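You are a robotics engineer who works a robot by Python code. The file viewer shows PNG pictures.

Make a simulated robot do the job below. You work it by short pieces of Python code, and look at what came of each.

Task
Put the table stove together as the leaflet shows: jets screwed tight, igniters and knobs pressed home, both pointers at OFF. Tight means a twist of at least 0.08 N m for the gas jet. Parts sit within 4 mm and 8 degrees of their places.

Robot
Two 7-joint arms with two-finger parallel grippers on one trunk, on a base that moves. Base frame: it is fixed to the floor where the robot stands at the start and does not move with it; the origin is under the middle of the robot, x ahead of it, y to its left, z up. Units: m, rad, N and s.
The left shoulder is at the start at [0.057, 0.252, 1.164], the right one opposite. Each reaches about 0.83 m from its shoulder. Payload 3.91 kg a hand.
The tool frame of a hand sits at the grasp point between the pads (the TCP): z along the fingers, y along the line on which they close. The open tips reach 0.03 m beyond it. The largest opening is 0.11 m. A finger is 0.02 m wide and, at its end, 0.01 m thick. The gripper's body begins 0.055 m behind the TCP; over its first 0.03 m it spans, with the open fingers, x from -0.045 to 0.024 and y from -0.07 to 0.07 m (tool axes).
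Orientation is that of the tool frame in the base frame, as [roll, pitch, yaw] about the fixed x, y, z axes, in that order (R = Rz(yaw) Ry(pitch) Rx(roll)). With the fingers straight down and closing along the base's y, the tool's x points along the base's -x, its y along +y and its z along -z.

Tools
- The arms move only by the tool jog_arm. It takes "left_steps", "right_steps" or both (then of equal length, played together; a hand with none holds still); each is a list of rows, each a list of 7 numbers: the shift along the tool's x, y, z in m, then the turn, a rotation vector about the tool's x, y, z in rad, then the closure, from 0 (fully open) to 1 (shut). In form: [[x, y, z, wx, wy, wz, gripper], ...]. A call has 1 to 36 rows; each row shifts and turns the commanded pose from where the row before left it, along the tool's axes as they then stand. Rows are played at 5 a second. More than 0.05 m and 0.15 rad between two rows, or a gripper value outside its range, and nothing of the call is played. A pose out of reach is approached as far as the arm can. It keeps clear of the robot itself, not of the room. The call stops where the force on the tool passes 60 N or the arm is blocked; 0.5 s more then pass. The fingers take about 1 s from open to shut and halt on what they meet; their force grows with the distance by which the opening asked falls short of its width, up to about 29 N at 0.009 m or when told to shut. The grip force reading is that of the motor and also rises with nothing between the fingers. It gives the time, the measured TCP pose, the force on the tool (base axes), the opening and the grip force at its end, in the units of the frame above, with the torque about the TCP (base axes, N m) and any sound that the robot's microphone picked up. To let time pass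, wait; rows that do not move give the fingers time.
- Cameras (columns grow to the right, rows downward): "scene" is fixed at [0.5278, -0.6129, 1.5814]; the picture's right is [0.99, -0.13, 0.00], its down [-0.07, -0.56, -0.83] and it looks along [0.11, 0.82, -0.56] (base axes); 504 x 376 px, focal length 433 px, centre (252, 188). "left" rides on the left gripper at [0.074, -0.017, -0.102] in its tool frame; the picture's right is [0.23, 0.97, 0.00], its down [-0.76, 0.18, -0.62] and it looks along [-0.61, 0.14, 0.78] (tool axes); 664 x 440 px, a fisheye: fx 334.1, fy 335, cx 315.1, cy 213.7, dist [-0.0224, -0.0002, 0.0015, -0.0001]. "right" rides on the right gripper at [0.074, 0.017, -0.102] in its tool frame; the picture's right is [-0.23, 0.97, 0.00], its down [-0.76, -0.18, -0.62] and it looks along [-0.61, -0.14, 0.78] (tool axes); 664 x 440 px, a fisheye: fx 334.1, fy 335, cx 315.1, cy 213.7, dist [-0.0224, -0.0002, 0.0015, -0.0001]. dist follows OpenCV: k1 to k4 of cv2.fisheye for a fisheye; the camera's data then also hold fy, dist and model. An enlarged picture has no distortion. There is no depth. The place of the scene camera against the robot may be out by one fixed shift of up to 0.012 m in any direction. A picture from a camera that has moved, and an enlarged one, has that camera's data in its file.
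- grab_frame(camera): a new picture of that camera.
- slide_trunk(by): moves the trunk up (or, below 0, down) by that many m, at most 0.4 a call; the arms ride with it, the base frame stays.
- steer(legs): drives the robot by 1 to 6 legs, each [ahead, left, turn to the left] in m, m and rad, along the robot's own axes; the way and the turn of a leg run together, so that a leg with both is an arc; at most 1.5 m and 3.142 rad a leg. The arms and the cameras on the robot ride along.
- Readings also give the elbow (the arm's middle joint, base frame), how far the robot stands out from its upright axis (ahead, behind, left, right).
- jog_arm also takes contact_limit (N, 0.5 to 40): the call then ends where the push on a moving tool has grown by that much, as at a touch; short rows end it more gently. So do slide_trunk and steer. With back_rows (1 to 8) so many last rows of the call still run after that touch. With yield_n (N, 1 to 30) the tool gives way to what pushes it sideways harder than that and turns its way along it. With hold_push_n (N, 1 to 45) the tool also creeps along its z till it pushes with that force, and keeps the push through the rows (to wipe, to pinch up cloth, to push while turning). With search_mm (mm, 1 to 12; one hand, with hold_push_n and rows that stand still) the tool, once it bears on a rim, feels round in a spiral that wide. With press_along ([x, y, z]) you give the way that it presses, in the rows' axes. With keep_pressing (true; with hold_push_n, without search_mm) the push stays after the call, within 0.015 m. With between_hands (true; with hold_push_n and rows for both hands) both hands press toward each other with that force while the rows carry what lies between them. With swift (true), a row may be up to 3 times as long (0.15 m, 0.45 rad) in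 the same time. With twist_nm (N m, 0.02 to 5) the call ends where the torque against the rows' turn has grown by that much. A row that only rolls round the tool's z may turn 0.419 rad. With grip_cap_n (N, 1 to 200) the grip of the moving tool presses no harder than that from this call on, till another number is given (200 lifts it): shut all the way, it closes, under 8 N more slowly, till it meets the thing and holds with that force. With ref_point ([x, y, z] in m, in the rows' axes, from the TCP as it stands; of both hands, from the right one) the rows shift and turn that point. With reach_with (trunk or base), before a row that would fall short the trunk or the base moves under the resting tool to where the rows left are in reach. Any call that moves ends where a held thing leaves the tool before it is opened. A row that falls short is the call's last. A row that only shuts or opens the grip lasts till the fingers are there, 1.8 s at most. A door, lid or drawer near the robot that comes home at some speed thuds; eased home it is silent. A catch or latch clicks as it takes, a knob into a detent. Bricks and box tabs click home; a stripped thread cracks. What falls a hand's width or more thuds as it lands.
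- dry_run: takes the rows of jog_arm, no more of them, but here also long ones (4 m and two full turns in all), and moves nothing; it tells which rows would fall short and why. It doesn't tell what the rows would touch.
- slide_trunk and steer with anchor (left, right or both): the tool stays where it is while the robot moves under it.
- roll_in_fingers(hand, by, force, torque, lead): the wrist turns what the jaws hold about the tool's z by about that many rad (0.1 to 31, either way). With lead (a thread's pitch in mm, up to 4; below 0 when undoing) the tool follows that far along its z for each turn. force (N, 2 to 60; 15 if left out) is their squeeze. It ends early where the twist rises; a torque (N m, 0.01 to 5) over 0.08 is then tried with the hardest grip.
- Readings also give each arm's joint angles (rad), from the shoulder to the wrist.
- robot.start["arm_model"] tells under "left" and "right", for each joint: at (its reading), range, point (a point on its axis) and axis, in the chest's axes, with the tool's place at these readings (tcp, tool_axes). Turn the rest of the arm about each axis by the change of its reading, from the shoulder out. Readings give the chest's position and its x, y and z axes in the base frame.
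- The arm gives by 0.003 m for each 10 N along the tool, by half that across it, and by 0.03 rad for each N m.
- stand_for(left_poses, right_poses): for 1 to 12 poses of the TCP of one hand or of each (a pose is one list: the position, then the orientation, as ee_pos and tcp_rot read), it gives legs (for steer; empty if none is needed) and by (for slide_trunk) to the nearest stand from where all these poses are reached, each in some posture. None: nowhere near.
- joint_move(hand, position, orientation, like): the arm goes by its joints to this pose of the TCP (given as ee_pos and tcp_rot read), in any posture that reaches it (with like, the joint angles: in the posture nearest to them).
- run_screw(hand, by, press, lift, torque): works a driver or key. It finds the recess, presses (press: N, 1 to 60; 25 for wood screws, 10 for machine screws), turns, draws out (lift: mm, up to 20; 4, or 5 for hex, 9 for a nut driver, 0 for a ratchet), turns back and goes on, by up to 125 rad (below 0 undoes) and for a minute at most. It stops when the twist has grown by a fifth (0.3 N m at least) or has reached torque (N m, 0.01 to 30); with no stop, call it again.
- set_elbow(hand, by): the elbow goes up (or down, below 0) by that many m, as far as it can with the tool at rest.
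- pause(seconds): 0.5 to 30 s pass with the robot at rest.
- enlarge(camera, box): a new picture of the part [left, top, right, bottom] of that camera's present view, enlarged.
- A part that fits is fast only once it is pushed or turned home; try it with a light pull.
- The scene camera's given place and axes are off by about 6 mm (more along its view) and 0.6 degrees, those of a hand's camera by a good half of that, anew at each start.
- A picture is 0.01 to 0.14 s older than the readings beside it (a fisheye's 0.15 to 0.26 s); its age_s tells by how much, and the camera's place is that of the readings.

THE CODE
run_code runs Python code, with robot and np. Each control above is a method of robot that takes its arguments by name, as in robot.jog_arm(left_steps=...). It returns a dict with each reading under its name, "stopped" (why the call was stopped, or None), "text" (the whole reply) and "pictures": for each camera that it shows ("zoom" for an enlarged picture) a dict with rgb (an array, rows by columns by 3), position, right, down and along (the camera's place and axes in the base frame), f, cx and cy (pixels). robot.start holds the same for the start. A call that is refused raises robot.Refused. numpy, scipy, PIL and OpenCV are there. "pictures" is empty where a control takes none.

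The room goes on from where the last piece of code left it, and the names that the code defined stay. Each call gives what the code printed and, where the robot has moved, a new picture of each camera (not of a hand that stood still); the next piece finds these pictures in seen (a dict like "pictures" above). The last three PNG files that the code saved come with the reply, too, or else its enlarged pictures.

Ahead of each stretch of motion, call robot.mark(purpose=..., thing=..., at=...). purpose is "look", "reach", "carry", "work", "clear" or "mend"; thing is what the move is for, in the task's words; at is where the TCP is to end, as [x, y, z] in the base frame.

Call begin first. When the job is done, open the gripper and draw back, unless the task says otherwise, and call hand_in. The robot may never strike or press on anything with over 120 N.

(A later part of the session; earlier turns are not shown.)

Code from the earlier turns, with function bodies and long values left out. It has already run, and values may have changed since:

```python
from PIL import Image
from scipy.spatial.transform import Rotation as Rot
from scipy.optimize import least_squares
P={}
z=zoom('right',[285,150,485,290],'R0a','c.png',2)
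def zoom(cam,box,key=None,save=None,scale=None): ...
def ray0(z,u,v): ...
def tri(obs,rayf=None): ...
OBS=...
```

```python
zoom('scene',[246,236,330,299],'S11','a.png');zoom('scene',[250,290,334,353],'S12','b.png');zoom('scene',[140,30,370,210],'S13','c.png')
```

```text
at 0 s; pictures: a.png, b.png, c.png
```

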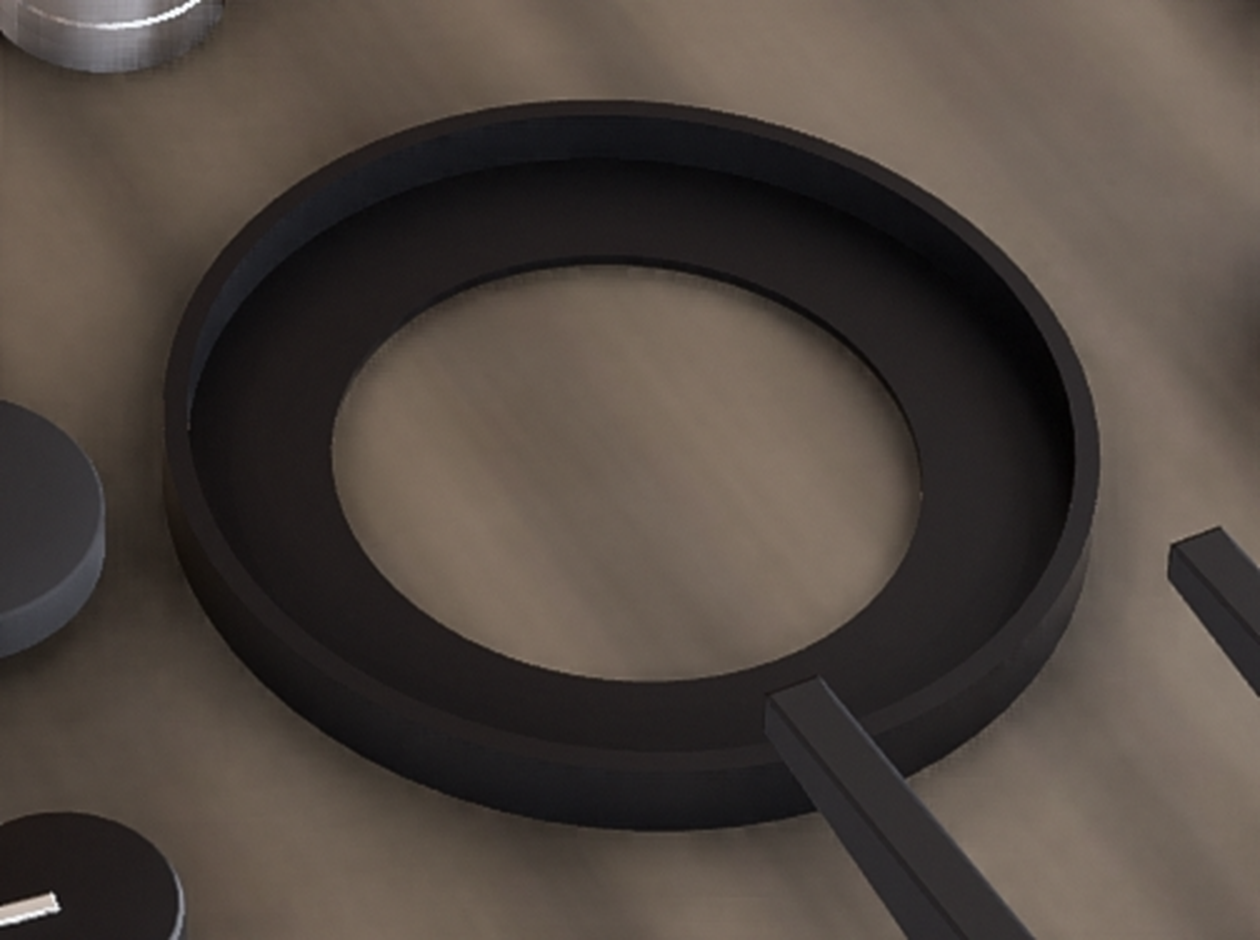

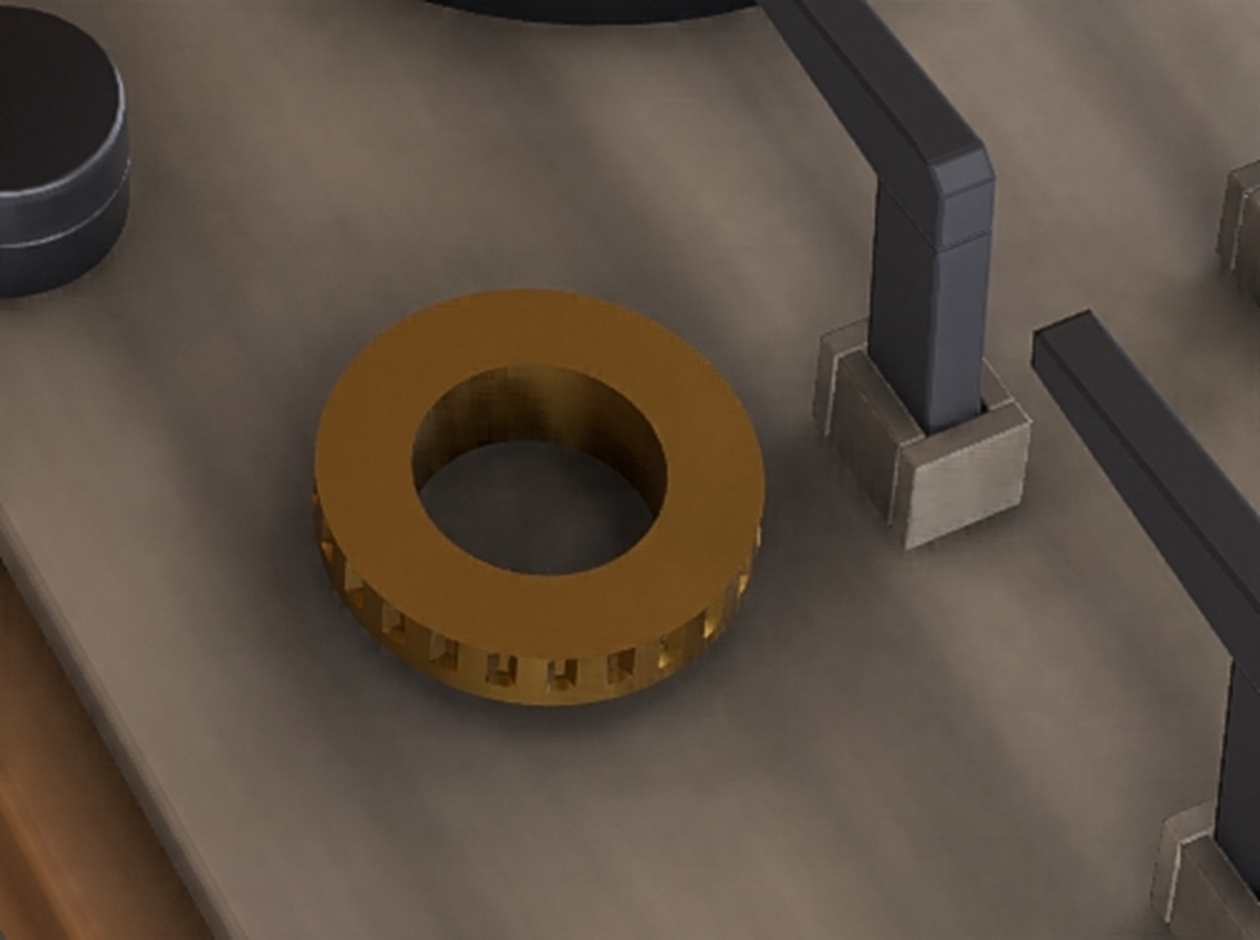

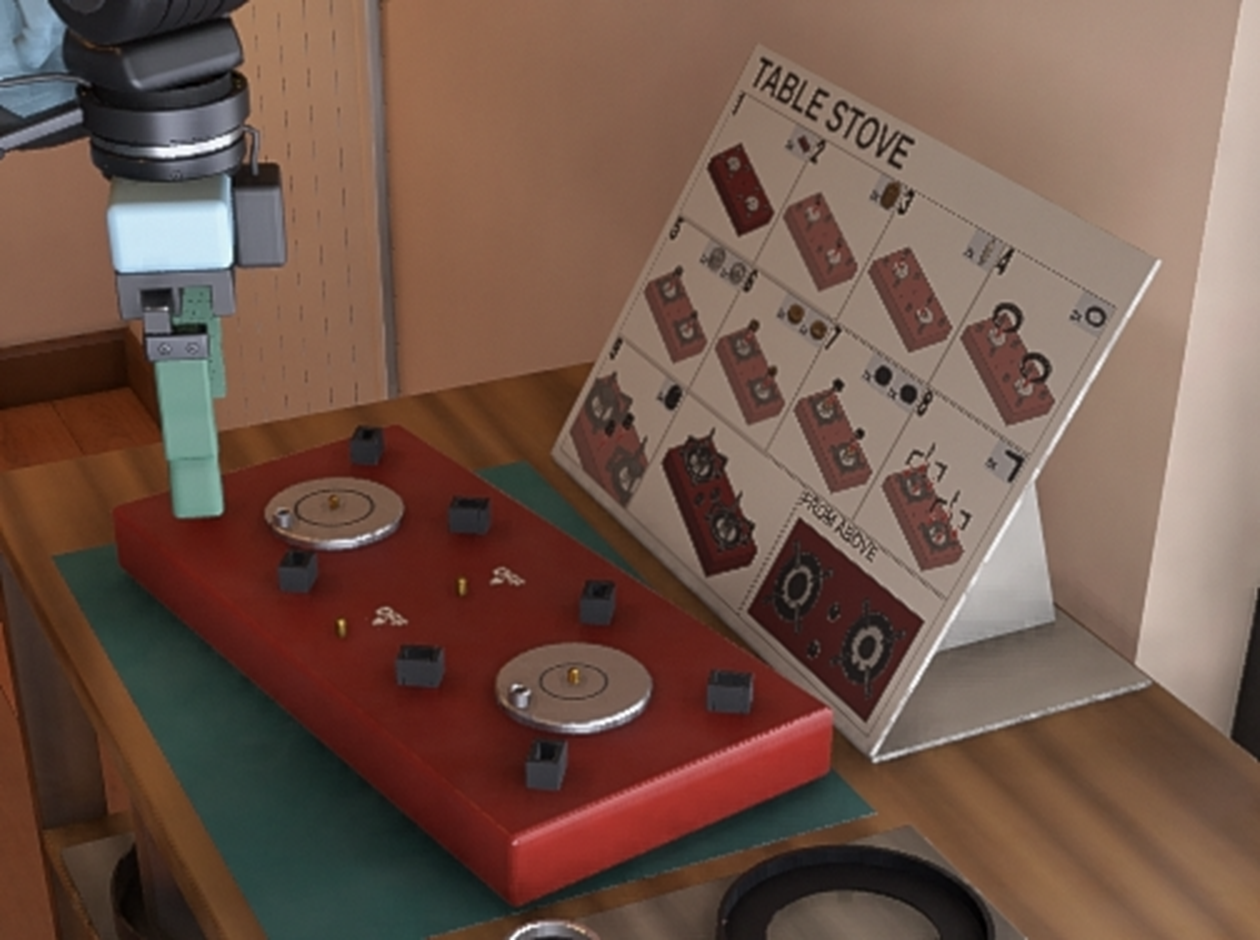

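```python
CAL={'scene':np.zeros(6),'left':np.zeros(6),'right':np.zeros(6)}
def campose(z,cal=None):
    c=(cal or CAL)[z['cam']]
    R=np.array([z['right'],z['down'],z['along']]).T
    U,_,Vt=np.linalg.svd(R);R=U@Vt
    return np.array(z['position'])+R@c[:3], R@Rot.from_rotvec(c[3:]).as_matrix()
def ray(z,u,v,cal=None):
    o,R=campose(z,cal); s=z['disp']
    d=R@np.array([(u/s-z['cx'])/z['f'],(v/s-z['cy'])/z['f'],1]); return o,d/np.linalg.norm(d)
def proj(z,p,cal=None):
    o,R=campose(z,cal); q=(np.atleast_2d(p)-o)@R
    uv=np.c_[q[:,0]/q[:,2]*z['f']+z['cx'],q[:,1]/q[:,2]*z['f']+z['cy']]*z['disp']
    return uv if np.ndim(p)>1 else uv[0]
def onz(k,u,v,h):
    o,d=ray(P[k],u,v); return o+d*(h-o[2])/d[2]
OBS.update({
'knobB_in':[('S5',444,395),('L0b',615,363),('R0a',336,693)],
'knobB_out':[('S5',338,420),('L0b',574,306),('R0a',318,657)],
'knobA_out':[('S1',292,244),('L0a',1106,747)],
'crownL':[('S12',540,468),('L0b',466,520),('R0a',172,858)],
'baseL':[('S1',600,256),('L0a',1085,903)],
'baseS':[('S1',793,521),('R0a',1046,652)],
'ring1':[('S11',627,470),('L0a',459,985),('R0a',657,823)],
'stoveFR':[('S3',419,908),('L0c',22,662)],
'stoveFL':[('S13',116,510),('L0c',1174,370)],
'stoveBL':[('S4',755,168),('L0c',1014,799)],
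'matFL':[('S13',51,555),('L0c',1249,226)],
'matBL':[('S4',1122,272),('L0c',886,868)],
'hS_fr':[('S3',512,651),('L0c',121,743)],
'hS_fl':[('S3',149,373),('L0c',394,682)],
'hS_br':[('S3',1036,445),('L0c',191,919)],
'hS_bl':[('S3',658,192),('L0c',424,874)],
'hL_fr':[('S4',471,550),('L0c',728,607)],
'hL_br':[('S4',963,393),('L0c',703,823)],
'hL_bl':[('S4',668,193),('L0c',986,769)],
'sup0t':[('S6',137,328),('L0b',633,738)],
'sup1t':[('S6',539,178),('L0b',796,912)],
'sup4t':[('S7',317,172),('L0b',363,757)],
'sup5t':[('S10',101,576),('L0b',550,930)],
'sup6t':[('S10',381,461),('L0b',702,1073)],
})
del OBS['ring1'],OBS['baseL']
ZG=[['jetA','jetB'],['ignA','ignB'],['knobA_in','knobB_in','knobB_out','knobA_out'],['studS','studL'],['sockS','sockL'],
    ['stoveFR','stoveFL','stoveBL'],['matFL','matBL'],['hS_fr','hS_fl','hS_br','hS_bl','hL_fr','hL_br','hL_bl'],['sup0t','sup1t','sup4t','sup5t','sup6t']]
SIG={'scene':[.008,.008,.01,.008,.008,.008],'left':[.0025,.0025,.003,.005,.005,.005],'right':[.0025,.0025,.003,.005,.005,.005]}
PT={}
EXTRA=[]
def BA(verbose=True,pxs=2.0):
    names=[k for k in OBS if len(OBS[k])>=2]
    x0=np.r_[CAL['scene'],CAL['left'],CAL['right'],np.concatenate([tri(OBS[k],ray)[0] for k in names])]
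    def un(x): return {'scene':x[:6],'left':x[6:12],'right':x[12:18]},{k:x[18+3*i:21+3*i] for i,k in enumerate(names)}
    keys=set(o[0] for k in names for o in OBS[k])
    def f(x,det=False):
        cal,pt=un(x); r=[];D={}
        cp={k:campose(P[k],cal) for k in keys}
        for k in names:
            for pk,u,v in OBS[k]:
                z=P[pk];o,R=cp[pk];q=(pt[k]-o)@R
                e=np.array([q[0]/q[2]*z['f']+z['cx'],q[1]/q[2]*z['f']+z['cy']])*z['disp']-[u,v]
                mm=q[2]/(z['f']*z['disp'])
                s=np.hypot(pxs,0.00015/mm)
                r+=list(e/s); D.setdefault(k,[]).append((pk,np.round(e*mm*1000,2).tolist()))
        for g in ZG:
            zs=np.array([pt[k][2] for k in g if k in pt]); r+=list((zs-zs.mean())/0.0002)
        for c in cal: r+=list(cal[c]/SIG[c])
        for fn in EXTRA: r+=list(fn(cal,pt))
        return D if det else np.array(r)
    s=least_squares(f,x0,loss='soft_l1',f_scale=2,x_scale=0.001)
    cal,pt=un(s.x); CAL.update({k:v.copy() for k,v in cal.items()}); PT.update({k:v.copy() for k,v in pt.items()})
    C=np.linalg.inv(s.jac.T@s.jac); sd=np.sqrt(np.diag(C))
    for i,c in enumerate(cal): print(c,cal[c]*1000,'sd',np.round(sd[6*i:6*i+6]*1000,1))
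    if verbose:
        D=f(s.x,True)
        for i,k in enumerate(names):
            if verbose is True or k in verbose: print(k,pt[k],np.round(sd[18+3*i:21+3*i]*1000,1),D[k])
    print('cost',s.cost,len(s.fun))
BA()
```

```text
scene [ 0.4962  9.0747 -1.4043 -2.5935  1.9604 -3.6276] sd [4.4 3.7 6.8 2.1 3.2 2.9]
left [ 0.2624 -0.7136 -1.3207  3.1396  1.0906  0.7   ] sd [2.3 2.1 2.5 3.3 2.7 2.8]
right [ 0.7666  1.0167  0.5425  0.0249 -0.1719  1.2223] sd [2.2 2.1 2.3 3.8 3.9 3.2]
jetA [0.5443 0.1676 0.9171] [2.9 2.2 4.2] [('S1', [0.03, -0.02]), ('L0a', [-0.0, -0.08])]
jetB [0.55   0.0811 0.9171] [2.9 2.2 4.2] [('S2', [-0.02, 0.03]), ('L0a', [-0.06, 0.11]), ('R0a', [0.1, -0.07])]
ignA [0.5597 0.12   0.9336] [3.  2.2 4. ] [('S1', [-0.1, 0.04]), ('L0a', [0.04, 0.17]), ('R0a', [-0.03, 0.11])]
ignB [0.5734 0.0771 0.9336] [3.1 2.3 4. ] [('S2', [-0.16, 0.22]), ('L0a', [0.0, 0.15]), ('R0a', [0.42, 0.45])]
knobA_in [0.5566 0.2132 0.9253] [3.  2.2 4.1] [('S1', [0.16, -0.29]), ('L0a', [-0.25, -0.43])]
knobB_in [ 0.6002 -0.0509  0.9254] [3.3 2.8 4.1] [('S5', [0.1, -0.07]), ('L0b', [-0.04, -0.18]), ('R0a', [-0.1, -0.17])]
studS [0.644 0.414 0.961] [3.6 3.3 3.9] [('S3', [-0.06, -0.03]), ('L0c', [-0.2, 0.34])]
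studL [0.5232 0.635  0.961 ] [3.2 4.9 3.9] [('S4', [-0.11, 0.34]), ('L0c', [0.4, 1.06])]
sockS [0.6134 0.3965 0.961 ] [3.4 3.1 3.9] [('S3', [0.03, -0.14]), ('L0c', [-0.31, -0.35])]
sockL [0.4924 0.6182 0.9611] [3.1 4.8 3.9] [('S4', [0.03, 0.18]), ('L0c', [0.28, 0.14])]
spinF [0.5226 0.4906 0.9569] [3.  3.8 4. ] [('S4', [-0.1, 0.09]), ('L0c', [0.05, 0.55])]
offF [0.5399 0.5012 0.9464] [3.1 3.9 4.1] [('S4', [0.11, -0.1]), ('L0c', [-0.07, -0.69])]
knobB_out [ 0.5861 -0.0535  0.9255] [3.2 2.8 4.1] [('S5', [0.13, 0.05]), ('L0b', [0.37, -0.69]), ('R0a', [-0.15, 0.16])]
knobA_out [0.5609 0.2267 0.9254] [3.  2.3 4.1] [('S1', [0.21, -0.23]), ('L0a', [-0.14, -0.6])]
crownL [ 0.6599 -0.1138  0.9203] [3.7 3.2 4.2] [('S12', [0.15, -0.09]), ('L0b', [-0.07, -0.61]), ('R0a', [0.05, -0.12])]
baseS [0.6335 0.1494 0.9228] [3.4 2.4 4.2] [('S1', [0.08, -0.14]), ('R0a', [-0.29, -0.36])]
stoveFR [0.5998 0.2834 0.944 ] [3.2 2.5 4. ] [('S3', [0.13, -0.17]), ('L0c', [-0.27, -1.22])]
stoveFL [0.388  0.6684 0.944 ] [3.  5.2 4. ] [('S13', [-1.79, -0.26]), ('L0c', [-0.13, 0.38])]
stoveBL [0.5681 0.7718 0.944 ] [3.7 6.2 4. ] [('S4', [0.17, 0.16]), ('L0c', [0.48, -0.43])]
matFL [0.3412 0.6992 0.8989] [3.1 5.7 4.6] [('S13', [-1.0, 0.57]), ('L0c', [0.03, 0.33])]
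matBL [0.6555 0.8017 0.8989] [4.2 6.8 4.6] [('S4', [0.06, -0.19]), ('L0c', [-0.32, -0.95])]
hS_fr [0.6212 0.3329 0.9627] [3.4 2.7 3.9] [('S3', [-0.01, 0.02]), ('L0c', [0.05, 0.11])]
hS_fl [0.5637 0.4384 0.9626] [3.1 3.3 3.9] [('S3', [-0.11, -0.29]), ('L0c', [-0.79, 0.16])]
hS_br [0.7247 0.3906 0.9627] [4.1 3.2 3.9] [('S3', [0.12, 0.2]), ('L0c', [1.09, -0.8])]
hS_bl [0.6675 0.4962 0.9627] [3.8 3.8 3.9] [('S3', [-0.02, 0.01]), ('L0c', [-0.03, 0.16])]
hL_fr [0.5003 0.5551 0.9626] [3.  4.2 3.9] [('S4', [-0.11, -0.16]), ('L0c', [-0.35, 0.19])]
hL_br [0.6044 0.6126 0.9627] [3.6 4.7 3.9] [('S4', [0.09, 0.07]), ('L0c', [0.27, -0.32])]
hL_bl [0.5467 0.7197 0.9627] [3.5 5.6 3.9] [('S4', [-0.04, 0.17]), ('L0c', [0.21, 0.47])]
sup0t [ 0.6941 -0.0574  0.9592] [3.9 2.9 4. ] [('S6', [-0.2, 0.25]), ('L0b', [0.28, 1.04])]
sup1t [ 0.7523 -0.038   0.9592] [4.3 2.9 4. ] [('S6', [-0.12, 0.15]), ('L0b', [0.18, 0.71])]
sup4t [ 0.7176 -0.1311  0.9592] [4.1 3.3 4. ] [('S7', [-0.16, 0.14]), ('L0b', [0.12, 1.02])]
sup5t [ 0.776  -0.1119  0.9591] [4.5 3.3 4. ] [('S10', [0.03, -0.24]), ('L0b', [-0.42, 0.08])]
sup6t [ 0.8343 -0.0929  0.9592] [4.9 3.3 4. ] [('S10', [0.09, -0.11]), ('L0b', [-0.06, -0.4])]
cost 20.754150412638154 191
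at 0 s; pictures: none, as the robot has not moved
```

```python
R0=np.diag([-1.,1,-1])
def Rpsi(deg): return Rot.from_euler('z',deg,degrees=True).as_matrix()@R0
def rpy(R): return Rot.from_matrix(R).as_euler('xyz')
def pose(p,psi): return [float(x) for x in list(p)+list(rpy(Rpsi(psi)))]
th=np.radians(18); Xt=np.array([np.cos(th),np.sin(th),0]);Yt=np.array([-np.sin(th),np.cos(th),0])
def tb(p): return np.array([p@Xt,p@Yt,p[2]])
rough={'baseL':onz('S1',600,256,0.9228),'ring1':onz('S11',627,470,0.904),'ring2':onz('S8',600,482,0.904),'crownS':onz('S9',458,220,0.9203),
'capL':onz('S9',528,594,0.916),'capS':onz('S2',630,522,0.916),'sup3t':onz('S10',381,91,0.9592),'sup7t':onz('S10',648,354,0.9592),'sup7b':onz('S10',860,537,0.9592),
'edge1':onz('L0a',100,440,0.897),'edge2':onz('L0a',1300,318,0.897),'edge3':onz('L0c',1300,150,0.897),'edge4':onz('L0b',50,225,0.897),
'leafBR':onz('S13',875,760,0.898),'leafBL':onz('S13',553,458,0.898),'leafbackR':onz('S13',1150,685,0.899),'box':onz('S10',910,610,0.897)}
for k,v in rough.items(): print(k,v,tb(v))
for k in ['jetA','jetB','studS','studL','hL_bl','crownL']: print(k,tb(PT[k]))
def sf(l):
    try:
        r=robot.stand_for(left_poses=l); print({k:v for k,v in r.items() if k!='pictures'})
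    except Exception as e: print(e)
up=np.array([0,0,0.03])
A=[pose(PT['jetA']+up,0),pose(PT['jetB']+up,0),pose(PT['studS']+up,20),pose(PT['studL']+up,20),pose(PT['hL_bl']+3*up,73)]
sf(A)
B=A+[pose(PT['crownL']+up,0),pose(rough['crownS']+up,0),pose(rough['capL']+up,0)]
sf(B)
sf(B+[pose(rough['sup7b']+up,-72)])
sf([pose(rough['sup7b']+up,-72),pose(PT['hS_bl']+3*up,73),pose(PT['hS_fl']+3*up,-16)])
```

```text
baseL [0.6108 0.2201 0.9228] [0.6489 0.0206 0.9228]
ring1 [0.6946 0.0375 0.904 ] [ 0.6722 -0.179   0.904 ]
ring2 [0.7605 0.2335 0.904 ] [ 0.7954 -0.0129  0.904 ]
crownS [0.8374 0.1271 0.9203] [ 0.8356 -0.1379  0.9203]
capL [0.8243 0.048  0.916 ] [ 0.7988 -0.209   0.916 ]
capS [0.5945 0.0308 0.916 ] [ 0.5749 -0.1544  0.916 ]
sup3t [ 0.8692 -0.0007  0.9592] [ 0.8264 -0.2692  0.9592]
sup7t [ 0.8925 -0.0743  0.9592] [ 0.8259 -0.3464  0.9592]
sup7b [ 0.9116 -0.1207  0.9592] [ 0.8297 -0.3965  0.9592]
edge1 [ 0.5512 -0.0187  0.897 ] [ 0.5185 -0.1881  0.897 ]
edge2 [0.4594 0.2603 0.897 ] [0.5173 0.1056 0.897 ]
edge3 [0.3181 0.6964 0.897 ] [0.5177 0.564  0.897 ]
edge4 [ 0.6103 -0.2022  0.897 ] [ 0.518  -0.3809  0.897 ]
leafBR [0.8096 0.4009 0.898 ] [0.8938 0.1311 0.898 ]
leafBL [0.675  0.8051 0.898 ] [0.8907 0.5571 0.898 ]
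leafbackR [0.9857 0.4581 0.899 ] [1.0791 0.1311 0.899 ]
box [ 0.9518 -0.0887  0.897 ] [ 0.8778 -0.3785  0.897 ]
jetA [ 0.5695 -0.0088  0.9171]
jetB [ 0.5481 -0.0928  0.9171]
studS [0.7404 0.1947 0.961 ]
studL [0.6938 0.4422 0.961 ]
hL_bl [0.7423 0.5155 0.9627]
crownL [ 0.5925 -0.3122  0.9203]
{'stopped': None, 'text': 'legs: [[0.15, 0.15, 0.0]]\nby: 0.0', 'legs': [[0.15, 0.15, 0.0]], 'by': 0.0}
{'stopped': None, 'text': 'legs: [[0.225, 0.0, 0.0]]\nby: 0.0', 'legs': [[0.225, 0.0, 0.0]], 'by': 0.0}
{'stopped': None, 'text': 'legs: None\nby: None', 'legs': None, 'by': None}
{'stopped': None, 'text': 'legs: [[0.225, 0.0, 0.0], [0.0, 0.0, -1.047]]\nby: 0.0', 'legs': [[0.225, 0.0, 0.0], [0.0, 0.0, -1.047]], 'by': 0.0}
at 0 s; pictures: scene
```

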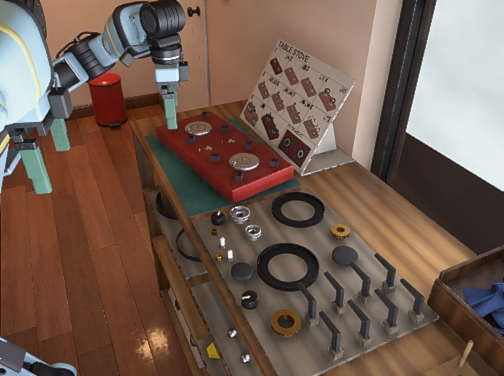

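```python
AM=robot.start['arm_model']
def fk_chest(hand,q,full=False):
    m=AM[hand];R=np.eye(3);t=np.zeros(3);J=[]
    for i in range(7):
        a=np.array(m['axis'][i]);a=a/np.linalg.norm(a);p=np.array(m['point'][i])
        J.append((R@p+t,R@a))
        Ri=Rot.from_rotvec(a*(q[i]-m['at'][i])).as_matrix()
        t=R@(p-Ri@p)+t;R=R@Ri
    T=np.array(m['tool_axes']).T
    return (R@np.array(m['tcp'])+t,R@T,J) if full else (R@np.array(m['tcp'])+t,R@T)
st=robot.start
CH=np.array(st['chest axes']).T; CP=np.array(st['chest position'])
p,R=fk_chest('left',st['left_joint angles']);print(CH@p+CP,CH@R)
def chest_of(stand):
    Rz=Rot.from_euler('z',stand[2],degrees=True).as_matrix()
    return np.array([stand[0],stand[1],stand[3] if len(stand)>3 else 0])+Rz@(CP-[-0.0019,0.0009,0]),Rz@CH
def ik(hand,p,R,stand,q0,it=60):
    cp,cR=chest_of(stand);pt=cR.T@(p-cp);Rt=cR.T@R
    rg=np.array(AM[hand]['range']);q=np.array(q0,float);mid=rg.mean(1);half=(rg[:,1]-rg[:,0])/2
    for i in range(it):
        pp,RR,J=fk_chest(hand,q,True)
        e=np.r_[pt-pp,0.3*Rot.from_matrix(Rt@RR.T).as_rotvec()]
        Jm=np.array([np.r_[np.cross(a,pp-o),0.3*a] for o,a in J]).T
        Ji=Jm.T@np.linalg.inv(Jm@Jm.T+1e-4*np.eye(6))
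        u=(q-mid)/half
        dq=Ji@e+(np.eye(7)-Ji@Jm)@(-0.3*u**7)*(i<it-8)
        dq*=min(1,0.4/np.abs(dq).max())
        q=np.clip(q+dq,rg[:,0],rg[:,1])
    return q,np.linalg.norm(e)
def wristdist(hand,p,stand):
    cp,cR=chest_of(stand); sh=cp+cR@np.array(AM[hand]['point'][1]); return np.linalg.norm(p+[0,0,0.19]-sh)
q0=np.array(st['left_joint angles'])
def tstand(X,Y,h): p=X*Xt+Y*Yt; return (p[0],p[1],h)
T={'jetA':PT['jetA']+[0,0,.017],'studL':PT['studL']+up,'hL_bl':PT['hL_bl']+[0,0,.07],'hS_br':PT['hS_br']+[0,0,.07],'crownL':PT['crownL']+[0,0,.02],'crownS':rough['crownS']+[0,0,.02],'capL':rough['capL']+[0,0,.02],'sup7':rough['sup7b']+[0,0,.01]}
print(list(T))
for X in [0.16,0.2]:
  for Y in [0,-0.1,-0.2,-0.3]:
    for h in [18,0,-20,-40]:
        s=tstand(X,Y,h); print(X,Y,h,np.round([wristdist('left',p,s) for p in T.values()],2))
```

```text
[0.46   0.323  1.1738] [[-1.      0.0001 -0.0016]
 [ 0.0001  1.     -0.0007]
 [ 0.0016 -0.0007 -1.    ]]
['jetA', 'studL', 'hL_bl', 'hS_br', 'crownL', 'crownS', 'capL', 'sup7']
0.16 0 18 [0.44 0.51 0.59 0.6  0.68 0.73 0.74 0.89]
0.16 0 0 [0.36 0.46 0.54 0.53 0.61 0.65 0.66 0.82]
0.16 0 -20 [0.27 0.44 0.52 0.45 0.53 0.56 0.58 0.73]
0.16 0 -40 [0.19 0.46 0.55 0.42 0.44 0.49 0.49 0.64]
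0.16 -0.1 18 [0.39 0.56 0.64 0.59 0.6  0.68 0.68 0.82]
0.16 -0.1 0 [0.31 0.51 0.6  0.52 0.53 0.6  0.61 0.75]
0.16 -0.1 -20 [0.22 0.51 0.6  0.46 0.44 0.52 0.52 0.66]
0.16 -0.1 -40 [0.17 0.54 0.63 0.44 0.35 0.45 0.44 0.57]
0.16 -0.2 18 [0.36 0.62 0.7  0.6  0.52 0.65 0.64 0.76]
0.16 -0.2 0 [0.28 0.58 0.67 0.54 0.45 0.57 0.56 0.68]
0.16 -0.2 -20 [0.22 0.59 0.68 0.49 0.36 0.49 0.47 0.59]
0.16 -0.2 -40 [0.2  0.63 0.72 0.49 0.27 0.43 0.41 0.51]
0.16 -0.3 18 [0.36 0.68 0.77 0.63 0.46 0.62 0.6  0.7 ]
0.16 -0.3 0 [0.29 0.66 0.75 0.57 0.38 0.55 0.52 0.62]
0.16 -0.3 -20 [0.25 0.67 0.76 0.54 0.29 0.48 0.45 0.54]
0.16 -0.3 -40 [0.27 0.72 0.81 0.55 0.21 0.44 0.4  0.46]
0.2 0 18 [0.41 0.48 0.56 0.56 0.66 0.7  0.71 0.86]
0.2 0 0 [0.33 0.42 0.51 0.49 0.59 0.62 0.63 0.79]
0.2 0 -20 [0.24 0.41 0.5  0.41 0.51 0.53 0.55 0.7 ]
0.2 0 -40 [0.16 0.44 0.53 0.38 0.42 0.45 0.46 0.62]
0.2 -0.1 18 [0.35 0.52 0.61 0.56 0.57 0.65 0.65 0.79]
0.2 -0.1 0 [0.27 0.48 0.57 0.48 0.51 0.57 0.57 0.72]
0.2 -0.1 -20 [0.19 0.48 0.57 0.42 0.42 0.48 0.48 0.63]
0.2 -0.1 -40 [0.13 0.52 0.61 0.41 0.33 0.41 0.41 0.54]
0.2 -0.2 18 [0.32 0.59 0.67 0.56 0.49 0.61 0.6  0.73]
0.2 -0.2 0 [0.24 0.56 0.65 0.5  0.42 0.53 0.52 0.65]
0.2 -0.2 -20 [0.18 0.56 0.65 0.45 0.34 0.45 0.44 0.56]
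0.2 -0.2 -40 [0.17 0.61 0.7  0.46 0.25 0.39 0.37 0.48]
0.2 -0.3 18 [0.32 0.66 0.75 0.59 0.43 0.59 0.57 0.67]
0.2 -0.3 0 [0.25 0.64 0.73 0.53 0.35 0.51 0.49 0.59]
0.2 -0.3 -20 [0.22 0.65 0.74 0.5  0.26 0.44 0.41 0.5 ]
0.2 -0.3 -40 [0.25 0.7  0.79 0.52 0.18 0.4  0.36 0.43]
at 0 s; pictures: none, as the robot has not moved
```

```python
def hexfit(k,pts,h):
    q=np.array([onz(k,u,v,h) for u,v in pts]);c=q.mean(0);d=q-c
    a=np.arctan2(d[:,1],d[:,0]);m=np.angle(np.exp(6j*a).mean())/6
    return c,np.linalg.norm(d,axis=1).mean(),np.degrees(m)
print(hexfit('L0a',[(837,605),(866,583),(901,592),(907,629),(884,651),(849,638)],.9171))
print(hexfit('L0a',[(464,531),(494,522),(526,546),(533,580),(502,590),(468,565)],.9171))
print(hexfit('S2',[(262,271),(317,270),(346,299),(318,331),(263,331),(236,300)],.9171))
for k,a in [('tray',[('L0a',1121,424),('L0b',20,305)]),]: print([tb(onz(*x,0.903)) for x in a])
def test(stand,items):
    q=q0.copy()
    for n,p,psi in items:
        q,e=ik('left',p,Rpsi(psi),stand,q); print('  ',n,psi,np.round(q,2),round(e,4),round(wristdist('left',p,stand),2))
for s in [tstand(0.14,-0.03,-10),tstand(0.15,0.0,-5)]:
    print(s)
    test(s,[('jetA',PT['jetA']+[0,0,.017],0),('jetAup',PT['jetA']+[0,0,.12],0),('jetB',PT['jetB']+[0,0,.017],0),('studS',PT['studS']+up,20),('studL',PT['studL']+up,20),('ring2',rough['ring2']+up,0),('ring1',rough['ring1']+up,0),('knobB',PT['knobB_in']+up,0),('crownS',rough['crownS']+up,0)])
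zoom('scene',[0,300,100,375],None,'a.png',1.5)
```

```text
(array([0.5441, 0.1683, 0.9171]), np.float64(0.008805533757337017), np.float64(17.250089531688335))
(array([0.5495, 0.0815, 0.9171]), np.float64(0.008207705232593643), np.float64(-2.9183127783019267))
(array([0.55  , 0.0807, 0.9171]), np.float64(0.007721439795593137), np.float64(-4.969404727005642))
[array([0.5347, 0.0602, 0.903 ]), array([ 0.5343, -0.3996,  0.903 ])]
(np.float64(0.14241842211256991), np.float64(0.014730683723638033), -10)
   jetA 0 [ 1.96  0.98 -1.68  2.31  1.47 -1.48  1.51] 0.0 0.32
   jetAup 0 [ 2.26  0.98 -1.65  2.29  1.78 -1.58  1.49] 0.0 0.32
   jetB 0 [ 2.01  0.68 -1.72  2.17  1.5  -1.45  1.66] 0.0 0.35
   studS 20 [ 1.99  1.44 -1.51  1.85  1.58 -1.62  0.94] 0.0 0.43
   studL 20 [ 1.49  1.94 -1.22  1.67  1.74 -1.43  0.27] 0.0 0.48
   ring2 0 [ 1.92  0.83 -1.58  1.45  1.53 -1.5   0.79] 0.0 0.52
   ring1 0 [ 1.99  0.46 -1.68  1.54  1.57 -1.46  1.25] 0.0 0.5
   knobB 0 [ 2.06  0.27 -1.71  1.7   1.62 -1.45  1.59] 0.0 0.47
   crownS 0 [ 1.97  0.38 -1.62  0.85  1.59 -1.52  0.65] 0.0 0.61
(np.float64(0.142658477444273), np.float64(0.04635254915624211), -5)
   jetA 0 [ 2.    0.75 -1.71  2.19  1.49 -1.46  1.53] 0.0 0.35
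   jetAup 0 [ 2.26  0.75 -1.66  2.18  1.78 -1.54  1.5 ] 0.0 0.35
   jetB 0 [ 2.02  0.47 -1.73  2.02  1.53 -1.43  1.64] 0.0 0.39
   studS 20 [ 2.07  1.24 -1.62  1.82  1.6  -1.59  1.02] 0.0 0.44
   studL 20 [ 1.6   1.79 -1.21  1.75  1.65 -1.53  0.41] 0.0 0.46
   ring2 0 [ 1.95  0.61 -1.62  1.32  1.55 -1.49  0.8 ] 0.0 0.54
   ring1 0 [ 1.98  0.24 -1.68  1.35  1.59 -1.46  1.2 ] 0.0 0.54
   knobB 0 [ 2.05  0.06 -1.69  1.5   1.64 -1.45  1.52] 0.0 0.51
   crownS 0 [ 1.95  0.05 -1.55  0.46  1.54 -1.54  0.5 ] 0.0 0.64
at 0 s; pictures: a.png
```

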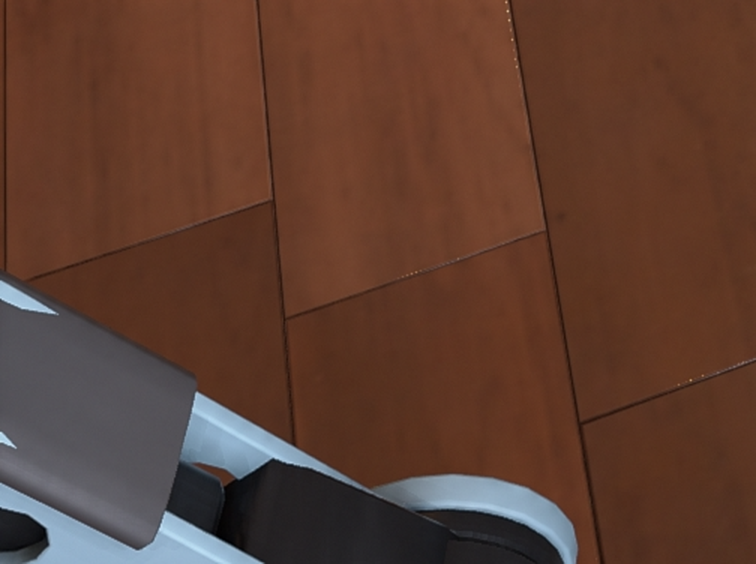

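```python
S=dict(robot.start)
LOG=[]
def upd(r,show=True):
    S.update({k:v for k,v in r.items() if k!='pictures'}); LOG.append({k:v for k,v in r.items() if k!='pictures'})
    if show:
        R=curR(); psi=curpsi()
        print('t',r.get('time_s'),'stop',r.get('stopped'),'p',S['left_ee_pos'],'psi %.2f'%psi,'tilt',np.round(np.degrees(R[:2,2]),2),'F',S['left_ft_force'],'T',S['left_ft_torque'],'w',S['left_gripper_width'],'gf',S['left_grasp_force'],'q',S['left_joint angles'])
        known=('time_s','left_','right_','trunk travel','robot x','stands out','chest')
        ex=[l for l in r['text'].split('\n') if not l.startswith(known)]
        if ex: print('   ',' | '.join(ex))
    return r
def curR(): return Rot.from_euler('xyz',S['left_tcp_rot']).as_matrix()
def curp(): return np.array(S['left_ee_pos'],float)
def curpsi():
    M=curR()@R0.T; return np.degrees(np.arctan2(M[1,0],M[0,0]))
def leg_to(x,y,hdeg):
    x0,y0,h0=S['robot x, y, heading'];dh=np.radians(hdeg)-h0
    d=np.array([[np.cos(h0),np.sin(h0)],[-np.sin(h0),np.cos(h0)]])@[x-x0,y-y0]
    if abs(dh)>1e-4:
        V=np.array([[np.sin(dh),-(1-np.cos(dh))],[1-np.cos(dh),np.sin(dh)]])/dh; d=np.linalg.solve(V,d)
    return [float(d[0]),float(d[1]),float(dh)]
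def mark(pu,thing,at): robot.mark(purpose=pu,thing=thing,at=[float(a) for a in at])
mark('reach','gas jet',[0.544,0.168,0.936])
r=upd(robot.steer(legs=[leg_to(*tstand(0.14,-0.03,-10))])); print(r['text'])
```

```text
t 1.7 stop None p [0.6547, 0.2487, 1.1728] psi -10.29 tilt [-0.16  0.06] F [0.1, -1.1, -0.4] T [0.05, 0.03, 0.01] w 0.1097 gf 0.0 q [2.253, 0.976, -1.309, 1.751, 1.824, -2.011, 0.852]
time_s: 1.7
left_ee_pos: [0.6547, 0.2487, 1.1728]
left_tcp_rot: [3.141, -0.003, 2.962]
left_ft_force: [0.1, -1.1, -0.4]
left_ft_torque: [0.05, 0.03, 0.01]
left_gripper_width: 0.1097
left_grasp_force: 0.0
left_joint angles: [2.253, 0.976, -1.309, 1.751, 1.824, -2.011, 0.852]
left_elbow: [0.4884, 0.4713, 1.226]
right_ee_pos: [0.4309, -0.0658, 1.2611]
right_tcp_rot: [-3.141, -0.001, 2.961]
right_ft_force: [1.3, -0.2, 0.2]
right_ft_torque: [0.02, 0.0, 0.0]
right_gripper_width: 0.1103
right_grasp_force: 0.1
right_joint angles: [2.731, 0.316, -1.424, 1.831, -0.784, 1.712, -1.515]
right_elbow: [0.3738, -0.3637, 1.3888]
trunk travel left (down, up): [-0.425, 0.089]
robot x, y, heading: [0.1441, 0.0157, -0.182]
stands out: [0.515, 0.28, 0.585, 0.386]
chest position: [0.1804, 0.0056, 1.1726]
chest axes: [[0.8978, -0.1637, -0.4088], [0.1793, 0.9838, -0.0001], [0.4022, -0.0732, 0.9126]]
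at 2 s; pictures: scene, right, left
```

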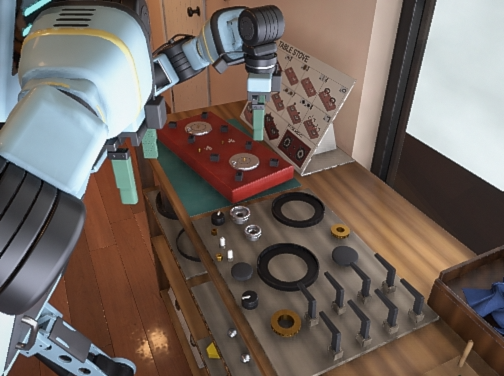

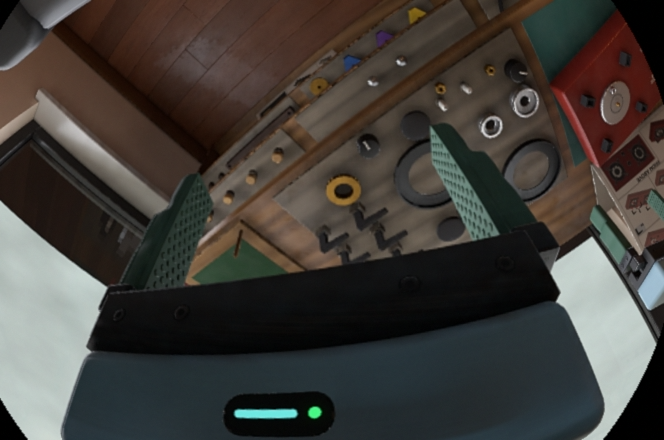

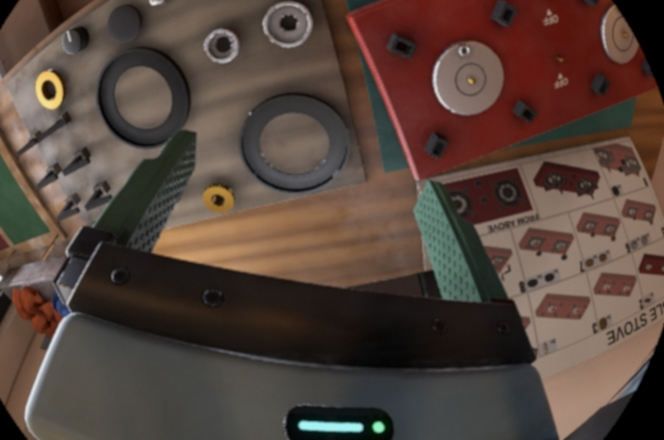

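```python
zoom('left',[370,0,570,170],'L1a','a.png');zoom('left',[170,0,360,220],'L1b','b.png');zoom('left',[10,0,190,220],'L1c','c.png')
zoom('right',[310,40,560,270],'R1a');zoom('left',[500,0,664,120],'L1d');zoom('left',[430,130,660,340],'L1e')
```

```text
at 2 s; pictures: a.png, b.png, c.png
```

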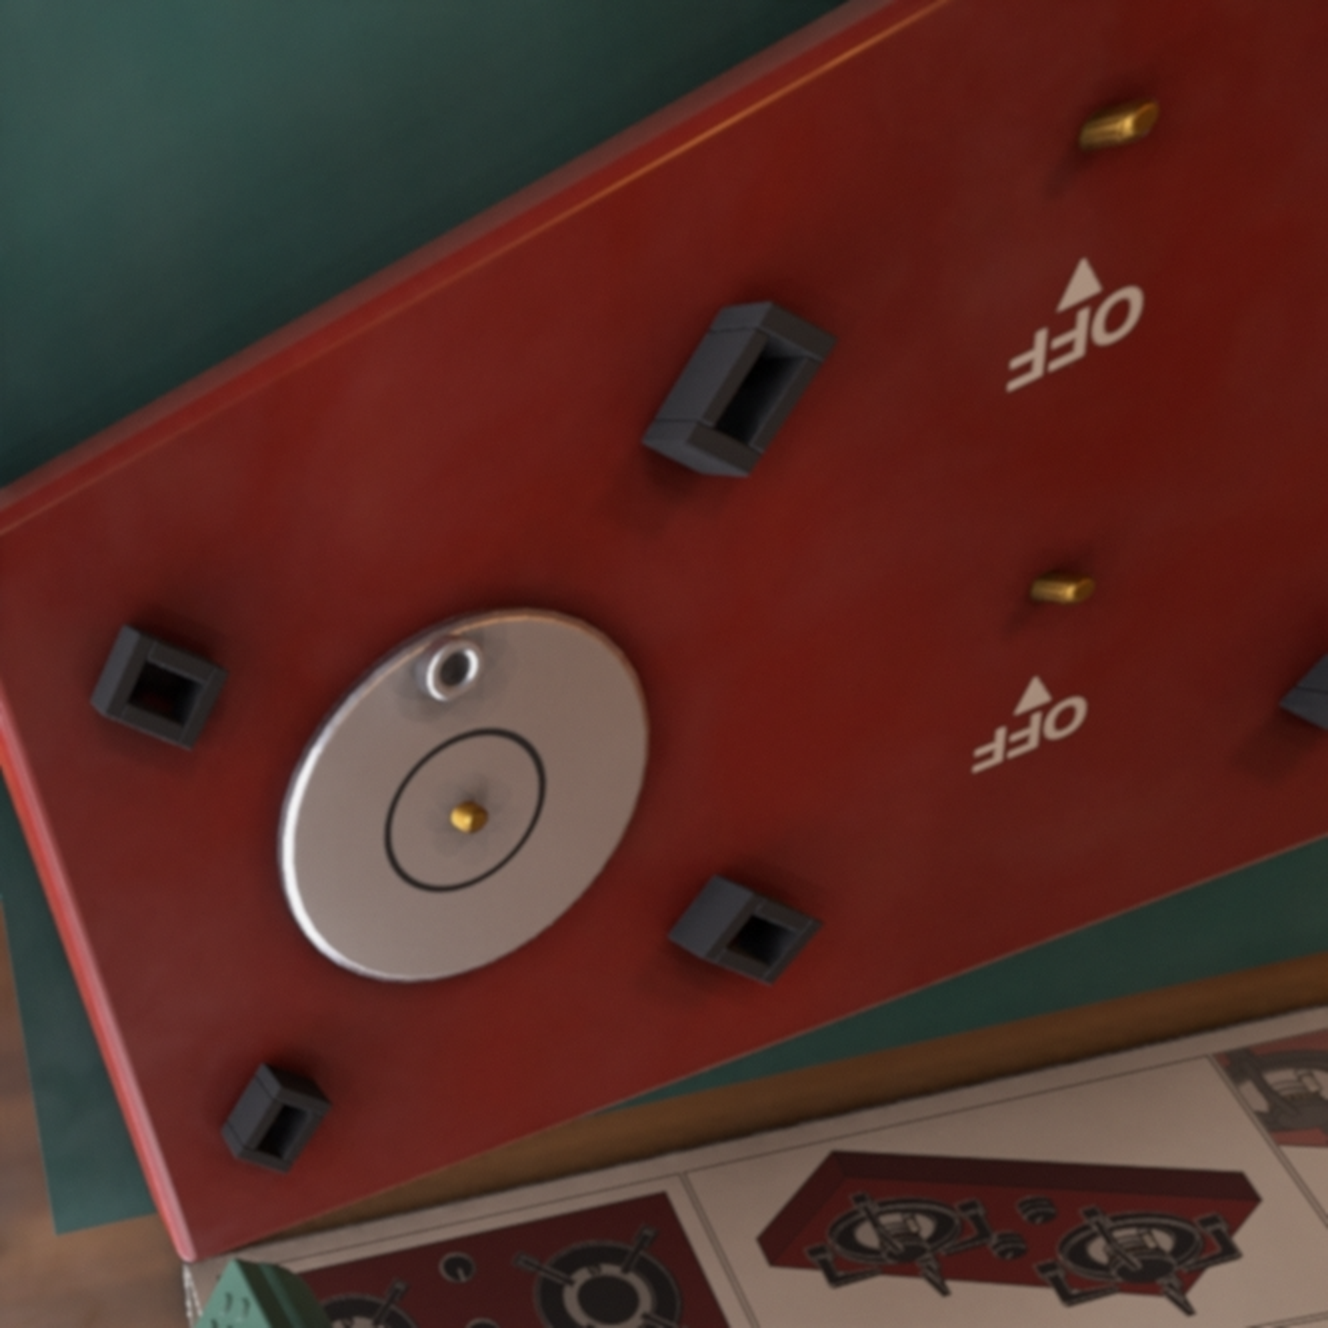

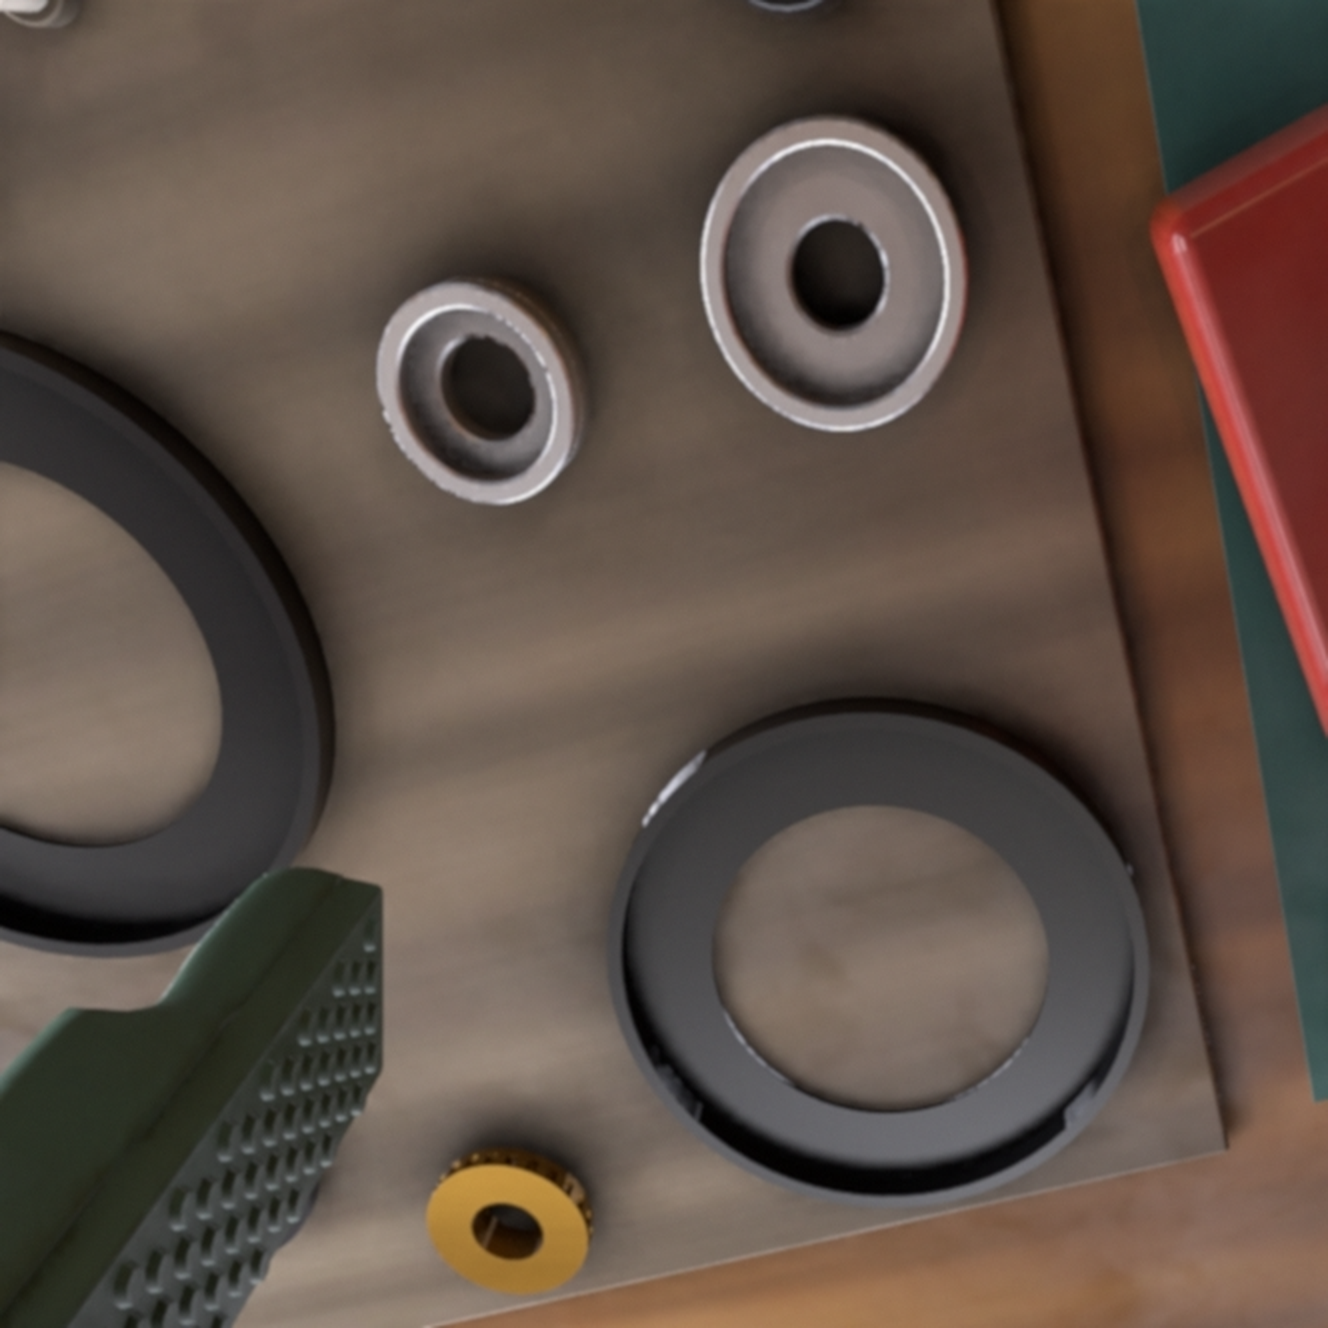

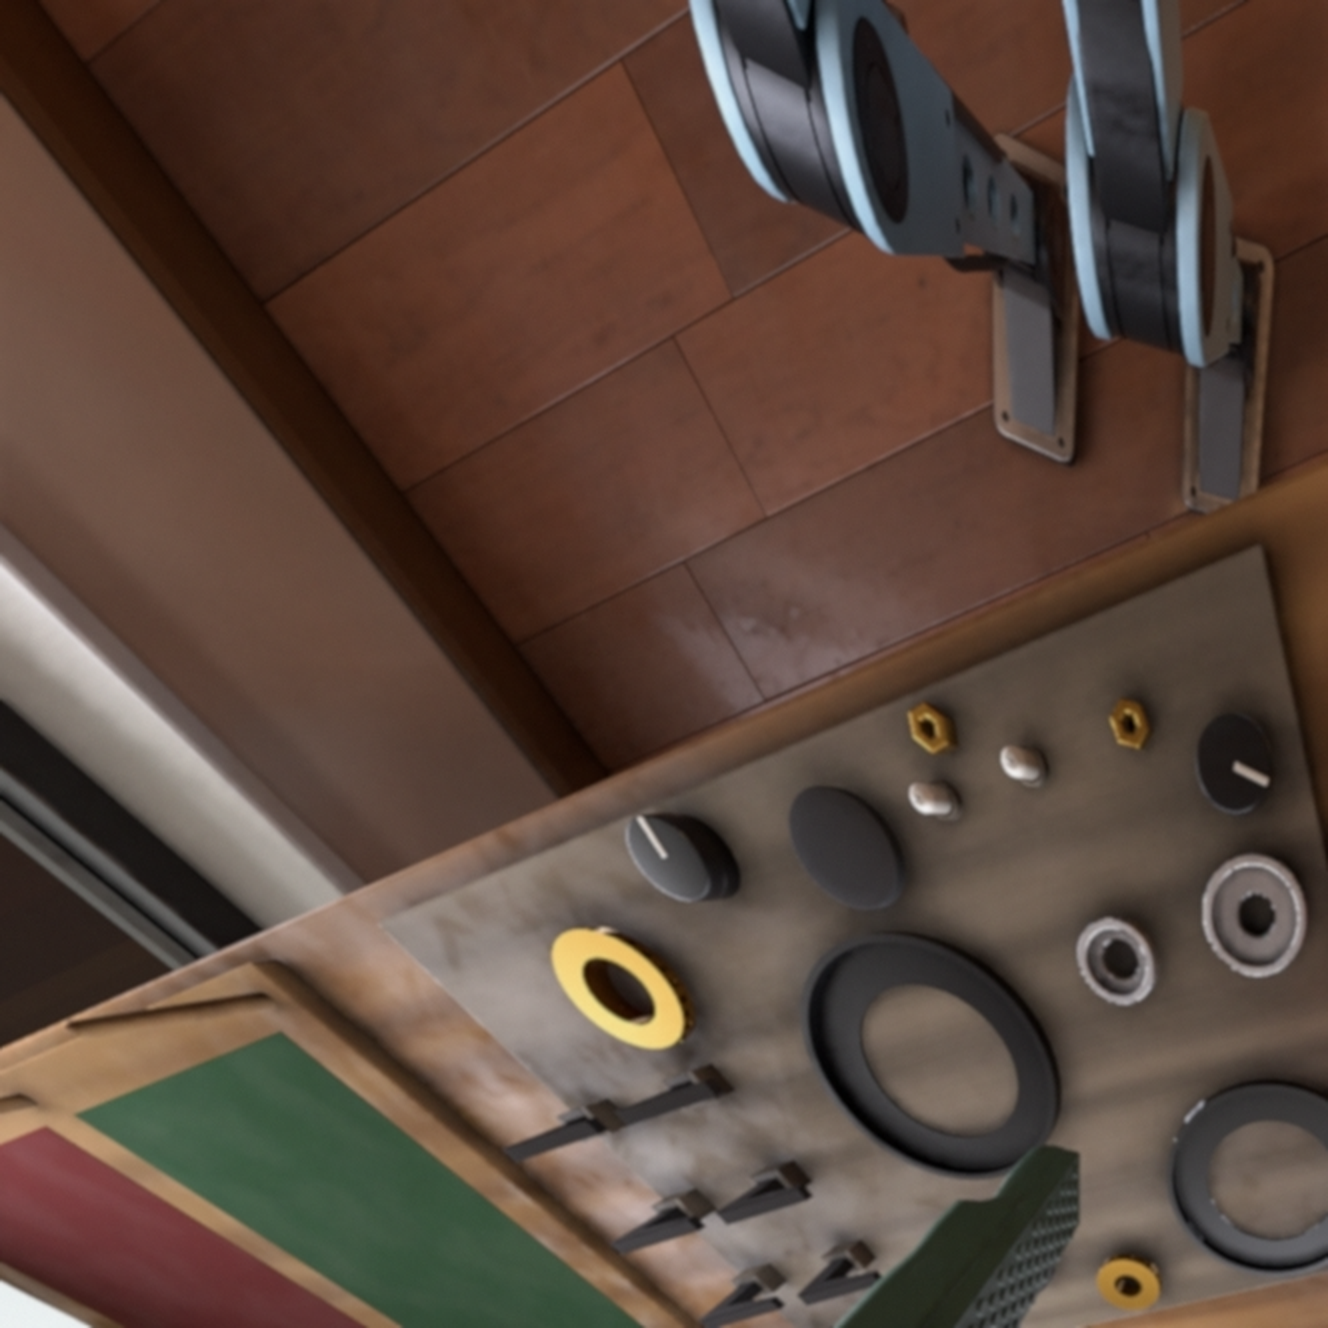

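```python
def show(k,name):
    z=P[k];im=Image.fromarray(z['rgb']); im.resize((int(im.width*z['disp']),int(im.height*z['disp'])),Image.LANCZOS).save(name)
show('R1a','a.png');show('L1d','b.png');show('L1e','c.png')
```

```text
at 2 s; pictures: a.png, b.png, c.png
```

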